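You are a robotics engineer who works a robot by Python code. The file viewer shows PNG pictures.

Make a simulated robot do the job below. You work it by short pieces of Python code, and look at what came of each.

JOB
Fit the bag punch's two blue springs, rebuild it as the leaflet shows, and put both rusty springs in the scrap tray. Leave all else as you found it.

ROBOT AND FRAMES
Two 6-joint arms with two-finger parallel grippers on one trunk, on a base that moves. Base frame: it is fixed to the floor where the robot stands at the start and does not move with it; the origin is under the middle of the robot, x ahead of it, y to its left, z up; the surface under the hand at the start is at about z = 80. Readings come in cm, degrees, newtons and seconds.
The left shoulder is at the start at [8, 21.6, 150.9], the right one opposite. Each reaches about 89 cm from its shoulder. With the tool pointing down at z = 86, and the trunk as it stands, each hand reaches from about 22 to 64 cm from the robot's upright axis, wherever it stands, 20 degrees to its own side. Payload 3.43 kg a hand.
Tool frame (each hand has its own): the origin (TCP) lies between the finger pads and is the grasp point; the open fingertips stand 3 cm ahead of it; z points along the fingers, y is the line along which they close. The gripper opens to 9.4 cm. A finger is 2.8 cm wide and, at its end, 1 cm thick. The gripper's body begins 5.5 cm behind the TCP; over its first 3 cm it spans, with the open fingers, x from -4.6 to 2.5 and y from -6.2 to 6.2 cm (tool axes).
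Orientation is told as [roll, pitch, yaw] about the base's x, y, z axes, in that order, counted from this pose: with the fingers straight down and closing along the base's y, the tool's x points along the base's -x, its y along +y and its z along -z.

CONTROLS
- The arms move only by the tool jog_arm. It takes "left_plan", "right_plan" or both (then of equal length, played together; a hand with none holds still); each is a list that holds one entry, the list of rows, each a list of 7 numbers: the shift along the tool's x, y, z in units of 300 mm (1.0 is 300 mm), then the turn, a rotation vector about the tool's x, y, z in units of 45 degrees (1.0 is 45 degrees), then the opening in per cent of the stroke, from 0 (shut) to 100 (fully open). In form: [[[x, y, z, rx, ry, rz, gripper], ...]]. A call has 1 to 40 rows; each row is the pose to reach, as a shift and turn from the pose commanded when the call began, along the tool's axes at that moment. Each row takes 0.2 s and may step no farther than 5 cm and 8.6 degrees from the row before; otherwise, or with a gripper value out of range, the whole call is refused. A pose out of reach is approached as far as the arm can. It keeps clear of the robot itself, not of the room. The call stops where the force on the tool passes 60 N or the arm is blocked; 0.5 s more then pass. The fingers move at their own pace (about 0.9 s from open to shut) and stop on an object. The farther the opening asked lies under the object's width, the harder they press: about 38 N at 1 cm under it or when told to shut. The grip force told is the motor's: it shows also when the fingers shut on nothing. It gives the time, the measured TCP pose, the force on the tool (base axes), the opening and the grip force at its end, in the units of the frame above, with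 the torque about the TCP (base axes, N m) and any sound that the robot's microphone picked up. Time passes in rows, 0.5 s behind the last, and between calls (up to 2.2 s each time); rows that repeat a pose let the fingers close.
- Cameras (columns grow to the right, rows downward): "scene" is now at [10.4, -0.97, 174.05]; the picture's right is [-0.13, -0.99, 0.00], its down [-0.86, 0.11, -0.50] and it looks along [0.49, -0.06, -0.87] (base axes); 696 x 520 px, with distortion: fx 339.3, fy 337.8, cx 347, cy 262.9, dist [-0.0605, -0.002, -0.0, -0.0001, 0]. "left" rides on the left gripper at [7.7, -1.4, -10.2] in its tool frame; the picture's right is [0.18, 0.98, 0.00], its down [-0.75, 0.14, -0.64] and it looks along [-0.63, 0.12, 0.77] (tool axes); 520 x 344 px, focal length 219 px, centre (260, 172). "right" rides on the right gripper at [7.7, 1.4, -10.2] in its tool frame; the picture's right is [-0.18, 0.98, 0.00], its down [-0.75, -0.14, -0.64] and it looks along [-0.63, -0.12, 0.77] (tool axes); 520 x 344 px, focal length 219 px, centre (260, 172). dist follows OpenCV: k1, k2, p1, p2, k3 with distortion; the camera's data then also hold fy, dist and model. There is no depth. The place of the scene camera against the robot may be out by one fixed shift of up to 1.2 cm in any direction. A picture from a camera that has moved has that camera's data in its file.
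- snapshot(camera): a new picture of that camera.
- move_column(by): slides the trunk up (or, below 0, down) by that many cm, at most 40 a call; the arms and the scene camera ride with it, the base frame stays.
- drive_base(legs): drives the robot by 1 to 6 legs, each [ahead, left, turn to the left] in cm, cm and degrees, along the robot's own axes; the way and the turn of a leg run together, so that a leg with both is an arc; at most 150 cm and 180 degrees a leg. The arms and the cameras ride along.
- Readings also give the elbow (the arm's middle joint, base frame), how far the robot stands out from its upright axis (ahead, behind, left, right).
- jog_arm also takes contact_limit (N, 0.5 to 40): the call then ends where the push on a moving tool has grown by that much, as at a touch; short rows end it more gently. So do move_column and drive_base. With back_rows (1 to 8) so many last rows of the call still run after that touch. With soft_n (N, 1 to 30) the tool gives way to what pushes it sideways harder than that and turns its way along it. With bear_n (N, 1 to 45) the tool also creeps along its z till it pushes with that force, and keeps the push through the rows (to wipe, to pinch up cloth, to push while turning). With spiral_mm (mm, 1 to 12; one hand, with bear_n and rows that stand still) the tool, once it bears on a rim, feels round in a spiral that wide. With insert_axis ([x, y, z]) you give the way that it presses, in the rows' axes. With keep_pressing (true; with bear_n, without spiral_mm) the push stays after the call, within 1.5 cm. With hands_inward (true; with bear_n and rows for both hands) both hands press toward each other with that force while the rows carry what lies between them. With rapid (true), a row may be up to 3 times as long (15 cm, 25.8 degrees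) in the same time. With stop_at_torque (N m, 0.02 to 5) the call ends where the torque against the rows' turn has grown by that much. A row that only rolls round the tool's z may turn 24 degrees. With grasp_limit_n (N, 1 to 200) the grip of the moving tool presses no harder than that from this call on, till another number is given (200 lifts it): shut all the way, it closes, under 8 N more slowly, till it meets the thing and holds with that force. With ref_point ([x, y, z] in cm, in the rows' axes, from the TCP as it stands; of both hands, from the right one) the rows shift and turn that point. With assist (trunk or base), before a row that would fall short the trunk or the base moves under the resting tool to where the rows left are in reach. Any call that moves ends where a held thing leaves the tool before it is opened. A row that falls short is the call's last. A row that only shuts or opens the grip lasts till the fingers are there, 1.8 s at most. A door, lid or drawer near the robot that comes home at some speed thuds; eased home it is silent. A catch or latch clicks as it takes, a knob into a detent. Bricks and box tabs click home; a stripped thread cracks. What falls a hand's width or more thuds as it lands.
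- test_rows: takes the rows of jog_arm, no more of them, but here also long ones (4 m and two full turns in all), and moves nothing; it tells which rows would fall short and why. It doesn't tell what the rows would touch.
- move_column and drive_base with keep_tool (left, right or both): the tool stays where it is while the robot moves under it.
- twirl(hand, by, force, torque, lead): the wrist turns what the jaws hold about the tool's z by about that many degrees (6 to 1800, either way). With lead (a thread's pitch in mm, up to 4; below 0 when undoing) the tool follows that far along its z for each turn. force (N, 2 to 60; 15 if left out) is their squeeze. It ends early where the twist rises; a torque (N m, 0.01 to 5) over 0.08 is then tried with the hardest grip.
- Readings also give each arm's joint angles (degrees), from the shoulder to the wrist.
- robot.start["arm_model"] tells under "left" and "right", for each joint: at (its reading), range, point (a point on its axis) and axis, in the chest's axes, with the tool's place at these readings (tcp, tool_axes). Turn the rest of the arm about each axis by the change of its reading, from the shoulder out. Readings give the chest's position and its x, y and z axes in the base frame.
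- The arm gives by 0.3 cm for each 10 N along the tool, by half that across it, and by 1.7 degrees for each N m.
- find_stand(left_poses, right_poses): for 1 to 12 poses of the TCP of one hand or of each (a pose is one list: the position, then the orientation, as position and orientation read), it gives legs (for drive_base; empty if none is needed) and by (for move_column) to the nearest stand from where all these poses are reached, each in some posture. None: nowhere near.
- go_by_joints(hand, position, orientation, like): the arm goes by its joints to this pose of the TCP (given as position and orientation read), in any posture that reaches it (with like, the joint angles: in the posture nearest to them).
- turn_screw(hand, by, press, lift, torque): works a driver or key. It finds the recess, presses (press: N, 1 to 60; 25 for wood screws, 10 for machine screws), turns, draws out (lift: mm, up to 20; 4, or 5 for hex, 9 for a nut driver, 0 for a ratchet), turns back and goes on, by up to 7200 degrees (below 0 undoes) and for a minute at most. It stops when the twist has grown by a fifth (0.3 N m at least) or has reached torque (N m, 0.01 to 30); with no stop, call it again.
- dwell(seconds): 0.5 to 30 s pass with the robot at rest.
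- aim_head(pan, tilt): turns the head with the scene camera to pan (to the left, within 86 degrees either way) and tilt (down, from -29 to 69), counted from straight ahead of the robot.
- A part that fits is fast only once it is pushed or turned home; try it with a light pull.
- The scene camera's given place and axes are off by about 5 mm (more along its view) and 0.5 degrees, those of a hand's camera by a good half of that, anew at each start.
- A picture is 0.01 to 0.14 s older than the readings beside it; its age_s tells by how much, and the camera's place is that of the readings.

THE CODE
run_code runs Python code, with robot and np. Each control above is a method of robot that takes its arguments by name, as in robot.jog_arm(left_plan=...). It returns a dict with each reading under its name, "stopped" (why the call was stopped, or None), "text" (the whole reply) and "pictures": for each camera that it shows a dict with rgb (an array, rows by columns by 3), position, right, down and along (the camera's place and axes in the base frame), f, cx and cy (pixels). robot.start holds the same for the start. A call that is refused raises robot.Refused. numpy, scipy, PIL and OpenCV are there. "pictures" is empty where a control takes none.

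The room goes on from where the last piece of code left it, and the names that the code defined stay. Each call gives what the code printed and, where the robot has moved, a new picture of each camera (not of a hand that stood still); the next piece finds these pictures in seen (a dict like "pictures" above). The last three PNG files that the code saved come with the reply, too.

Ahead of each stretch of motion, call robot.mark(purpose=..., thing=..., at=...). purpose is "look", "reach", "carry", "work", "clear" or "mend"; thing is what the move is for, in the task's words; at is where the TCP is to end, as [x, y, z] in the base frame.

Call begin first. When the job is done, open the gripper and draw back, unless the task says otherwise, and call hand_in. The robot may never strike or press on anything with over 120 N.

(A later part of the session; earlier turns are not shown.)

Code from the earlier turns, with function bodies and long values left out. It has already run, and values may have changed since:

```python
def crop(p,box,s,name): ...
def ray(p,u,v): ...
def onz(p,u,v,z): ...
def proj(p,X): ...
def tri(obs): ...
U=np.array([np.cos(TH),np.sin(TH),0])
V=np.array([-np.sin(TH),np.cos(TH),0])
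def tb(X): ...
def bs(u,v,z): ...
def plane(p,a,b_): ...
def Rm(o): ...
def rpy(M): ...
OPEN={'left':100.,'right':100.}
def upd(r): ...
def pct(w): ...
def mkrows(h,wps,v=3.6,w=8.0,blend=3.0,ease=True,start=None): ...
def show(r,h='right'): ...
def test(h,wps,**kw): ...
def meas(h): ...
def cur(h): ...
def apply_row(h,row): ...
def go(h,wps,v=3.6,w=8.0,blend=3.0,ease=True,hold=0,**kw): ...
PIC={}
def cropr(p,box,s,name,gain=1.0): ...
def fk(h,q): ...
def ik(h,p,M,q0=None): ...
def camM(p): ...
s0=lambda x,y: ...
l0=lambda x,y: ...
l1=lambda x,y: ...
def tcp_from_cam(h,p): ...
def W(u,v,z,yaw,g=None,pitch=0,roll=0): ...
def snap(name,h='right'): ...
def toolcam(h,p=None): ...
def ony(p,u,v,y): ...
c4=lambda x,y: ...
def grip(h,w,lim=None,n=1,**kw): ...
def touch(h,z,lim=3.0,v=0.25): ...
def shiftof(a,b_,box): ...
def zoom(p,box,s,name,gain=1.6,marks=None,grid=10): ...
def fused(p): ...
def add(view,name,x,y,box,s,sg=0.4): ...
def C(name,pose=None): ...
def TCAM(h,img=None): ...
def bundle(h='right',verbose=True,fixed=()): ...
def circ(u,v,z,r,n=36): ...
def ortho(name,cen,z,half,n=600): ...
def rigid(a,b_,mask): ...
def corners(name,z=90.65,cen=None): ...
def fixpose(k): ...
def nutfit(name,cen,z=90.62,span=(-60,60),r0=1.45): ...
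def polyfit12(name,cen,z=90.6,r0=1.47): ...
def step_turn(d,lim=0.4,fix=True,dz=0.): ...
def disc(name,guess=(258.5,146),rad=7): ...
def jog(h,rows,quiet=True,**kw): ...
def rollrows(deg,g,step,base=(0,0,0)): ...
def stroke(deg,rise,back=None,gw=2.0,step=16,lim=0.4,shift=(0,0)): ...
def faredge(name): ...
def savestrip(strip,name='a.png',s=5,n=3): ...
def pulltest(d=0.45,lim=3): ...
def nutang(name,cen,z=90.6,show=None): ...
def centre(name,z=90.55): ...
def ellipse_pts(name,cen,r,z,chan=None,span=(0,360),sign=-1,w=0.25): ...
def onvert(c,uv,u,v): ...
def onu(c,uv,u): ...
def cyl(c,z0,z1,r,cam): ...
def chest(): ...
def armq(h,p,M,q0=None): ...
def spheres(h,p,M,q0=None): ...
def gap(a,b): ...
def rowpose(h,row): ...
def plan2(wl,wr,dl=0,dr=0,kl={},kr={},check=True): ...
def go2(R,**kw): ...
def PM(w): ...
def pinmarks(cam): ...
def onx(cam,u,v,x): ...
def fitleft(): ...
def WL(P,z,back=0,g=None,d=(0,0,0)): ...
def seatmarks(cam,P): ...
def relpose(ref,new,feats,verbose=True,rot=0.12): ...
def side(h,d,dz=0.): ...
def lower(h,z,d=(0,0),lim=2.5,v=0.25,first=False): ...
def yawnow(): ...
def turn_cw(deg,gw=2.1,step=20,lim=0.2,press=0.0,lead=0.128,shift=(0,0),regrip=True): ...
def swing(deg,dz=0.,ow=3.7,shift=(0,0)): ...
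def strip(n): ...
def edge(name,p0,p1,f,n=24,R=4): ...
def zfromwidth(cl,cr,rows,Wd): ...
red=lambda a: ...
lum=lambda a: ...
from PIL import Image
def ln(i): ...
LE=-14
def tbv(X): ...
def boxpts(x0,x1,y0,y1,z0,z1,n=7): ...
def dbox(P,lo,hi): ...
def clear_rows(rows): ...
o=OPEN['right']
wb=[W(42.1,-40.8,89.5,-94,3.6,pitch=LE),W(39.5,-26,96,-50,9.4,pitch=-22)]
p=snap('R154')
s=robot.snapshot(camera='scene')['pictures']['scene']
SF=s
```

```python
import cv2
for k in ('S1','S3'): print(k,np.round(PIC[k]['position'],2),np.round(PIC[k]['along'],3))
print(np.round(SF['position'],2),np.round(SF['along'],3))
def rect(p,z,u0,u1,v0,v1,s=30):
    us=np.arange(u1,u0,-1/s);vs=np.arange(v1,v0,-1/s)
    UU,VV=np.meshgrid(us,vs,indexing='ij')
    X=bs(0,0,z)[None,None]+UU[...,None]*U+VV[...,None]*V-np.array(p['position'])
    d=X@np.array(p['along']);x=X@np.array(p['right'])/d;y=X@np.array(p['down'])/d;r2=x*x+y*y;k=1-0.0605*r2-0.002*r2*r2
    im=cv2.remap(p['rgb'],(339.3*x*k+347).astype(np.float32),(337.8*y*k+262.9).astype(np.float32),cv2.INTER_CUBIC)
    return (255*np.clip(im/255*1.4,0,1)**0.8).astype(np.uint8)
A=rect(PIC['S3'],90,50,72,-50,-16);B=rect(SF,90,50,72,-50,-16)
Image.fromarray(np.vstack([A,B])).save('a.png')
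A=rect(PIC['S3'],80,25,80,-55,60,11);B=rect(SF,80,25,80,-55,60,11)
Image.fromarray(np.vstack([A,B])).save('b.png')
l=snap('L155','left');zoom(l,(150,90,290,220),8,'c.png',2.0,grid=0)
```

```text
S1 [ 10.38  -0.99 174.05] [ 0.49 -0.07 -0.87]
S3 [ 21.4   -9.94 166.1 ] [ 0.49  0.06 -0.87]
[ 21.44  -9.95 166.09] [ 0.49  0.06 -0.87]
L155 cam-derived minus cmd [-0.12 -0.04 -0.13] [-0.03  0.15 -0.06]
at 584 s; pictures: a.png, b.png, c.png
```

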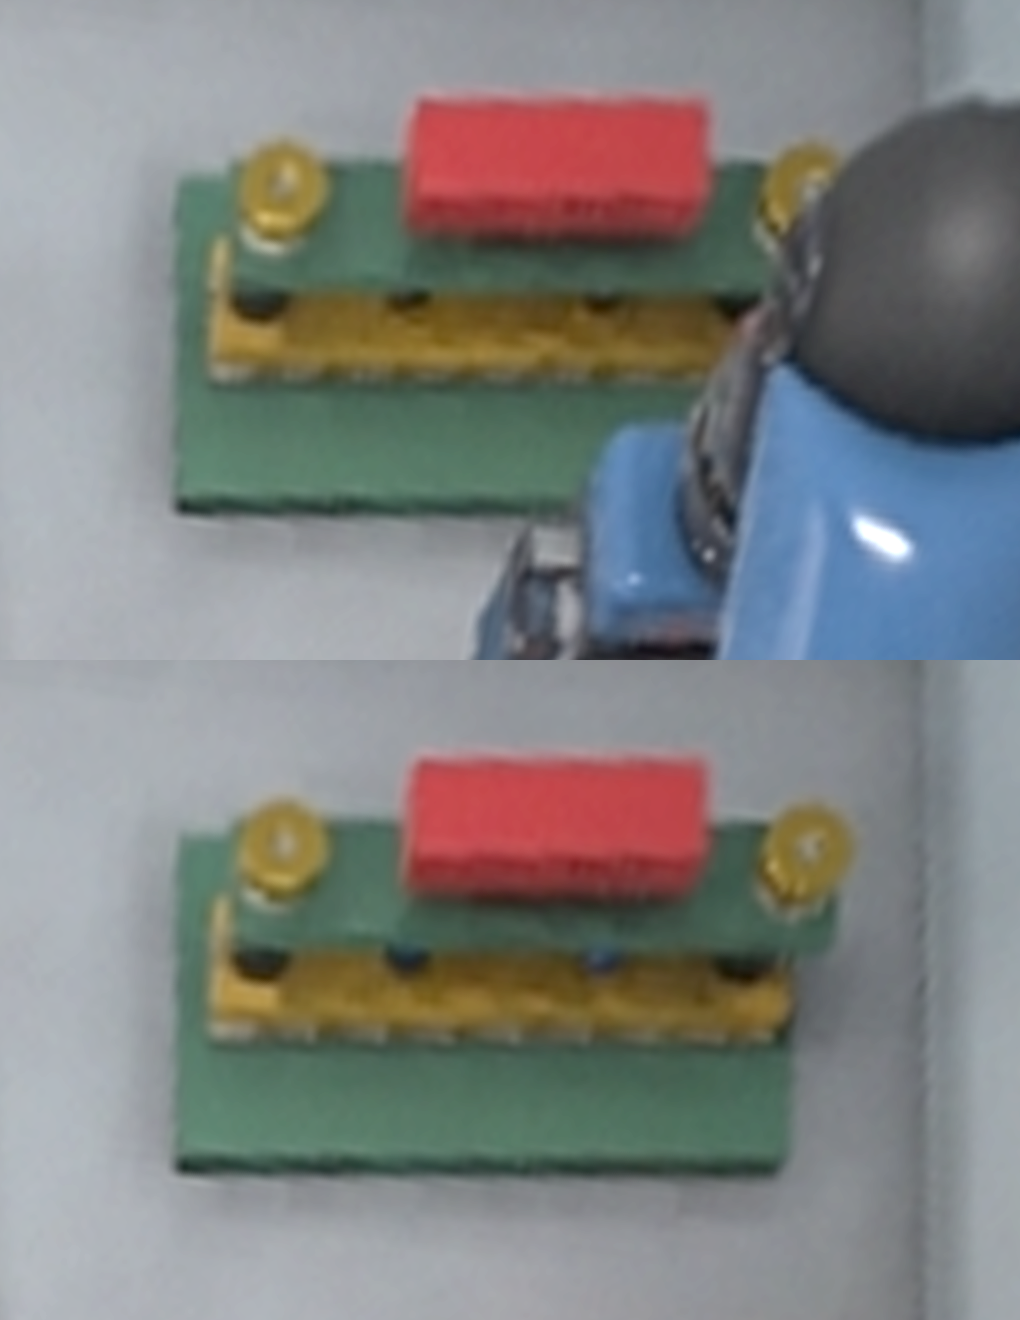

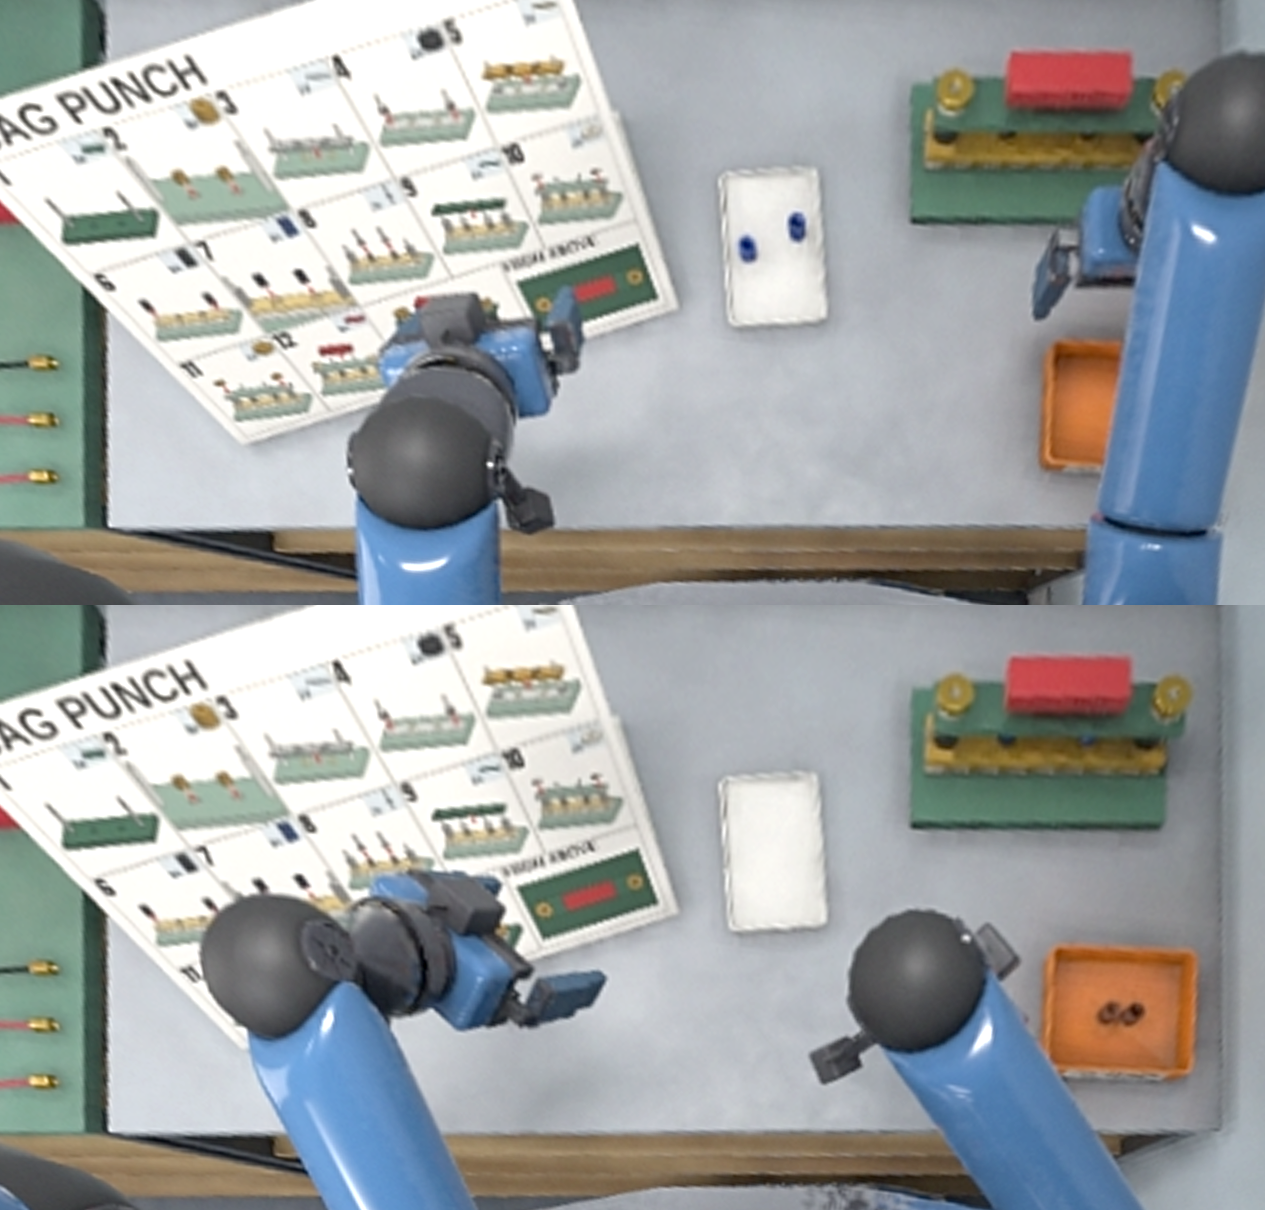

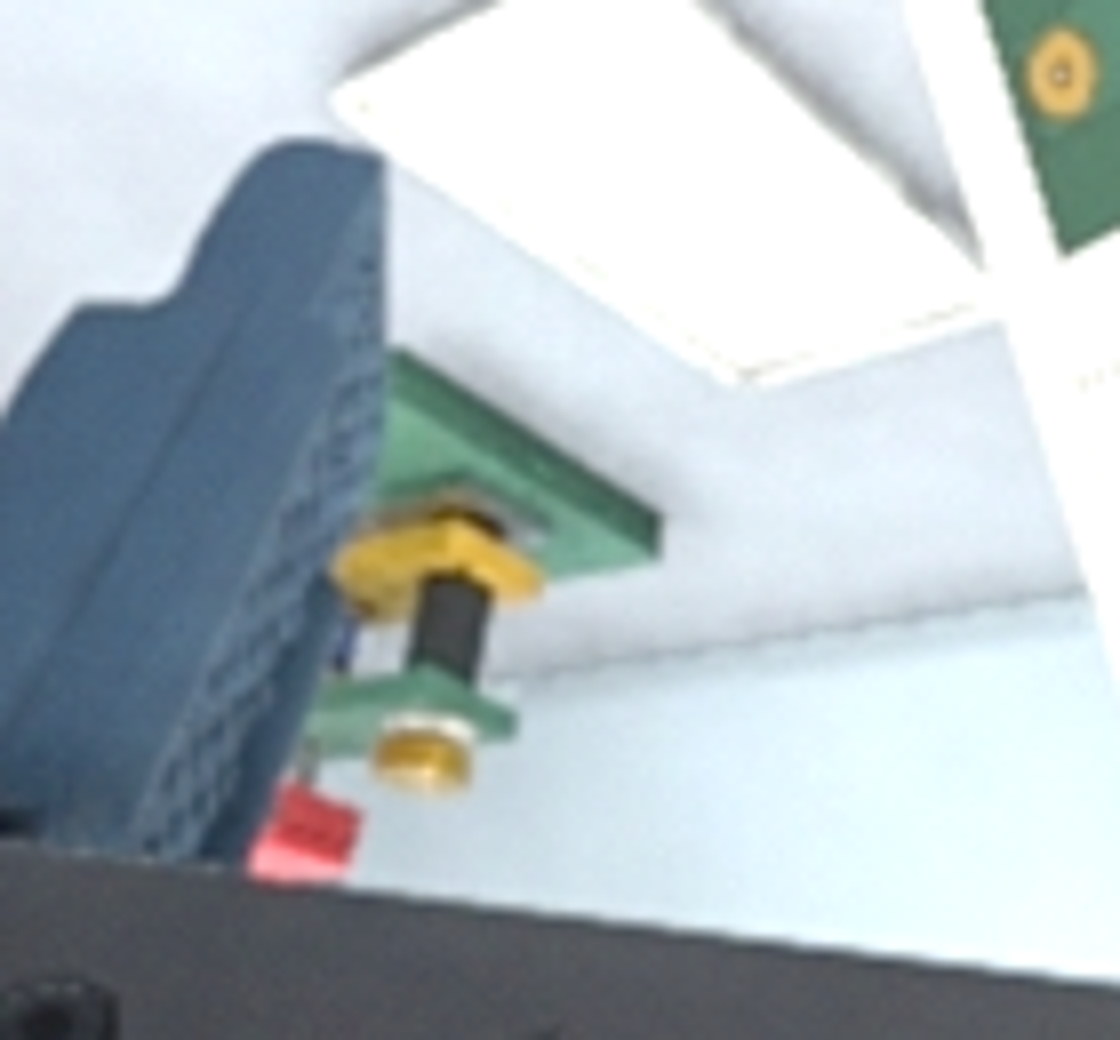

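Request:
hand_in()

```text
Handed in.
```

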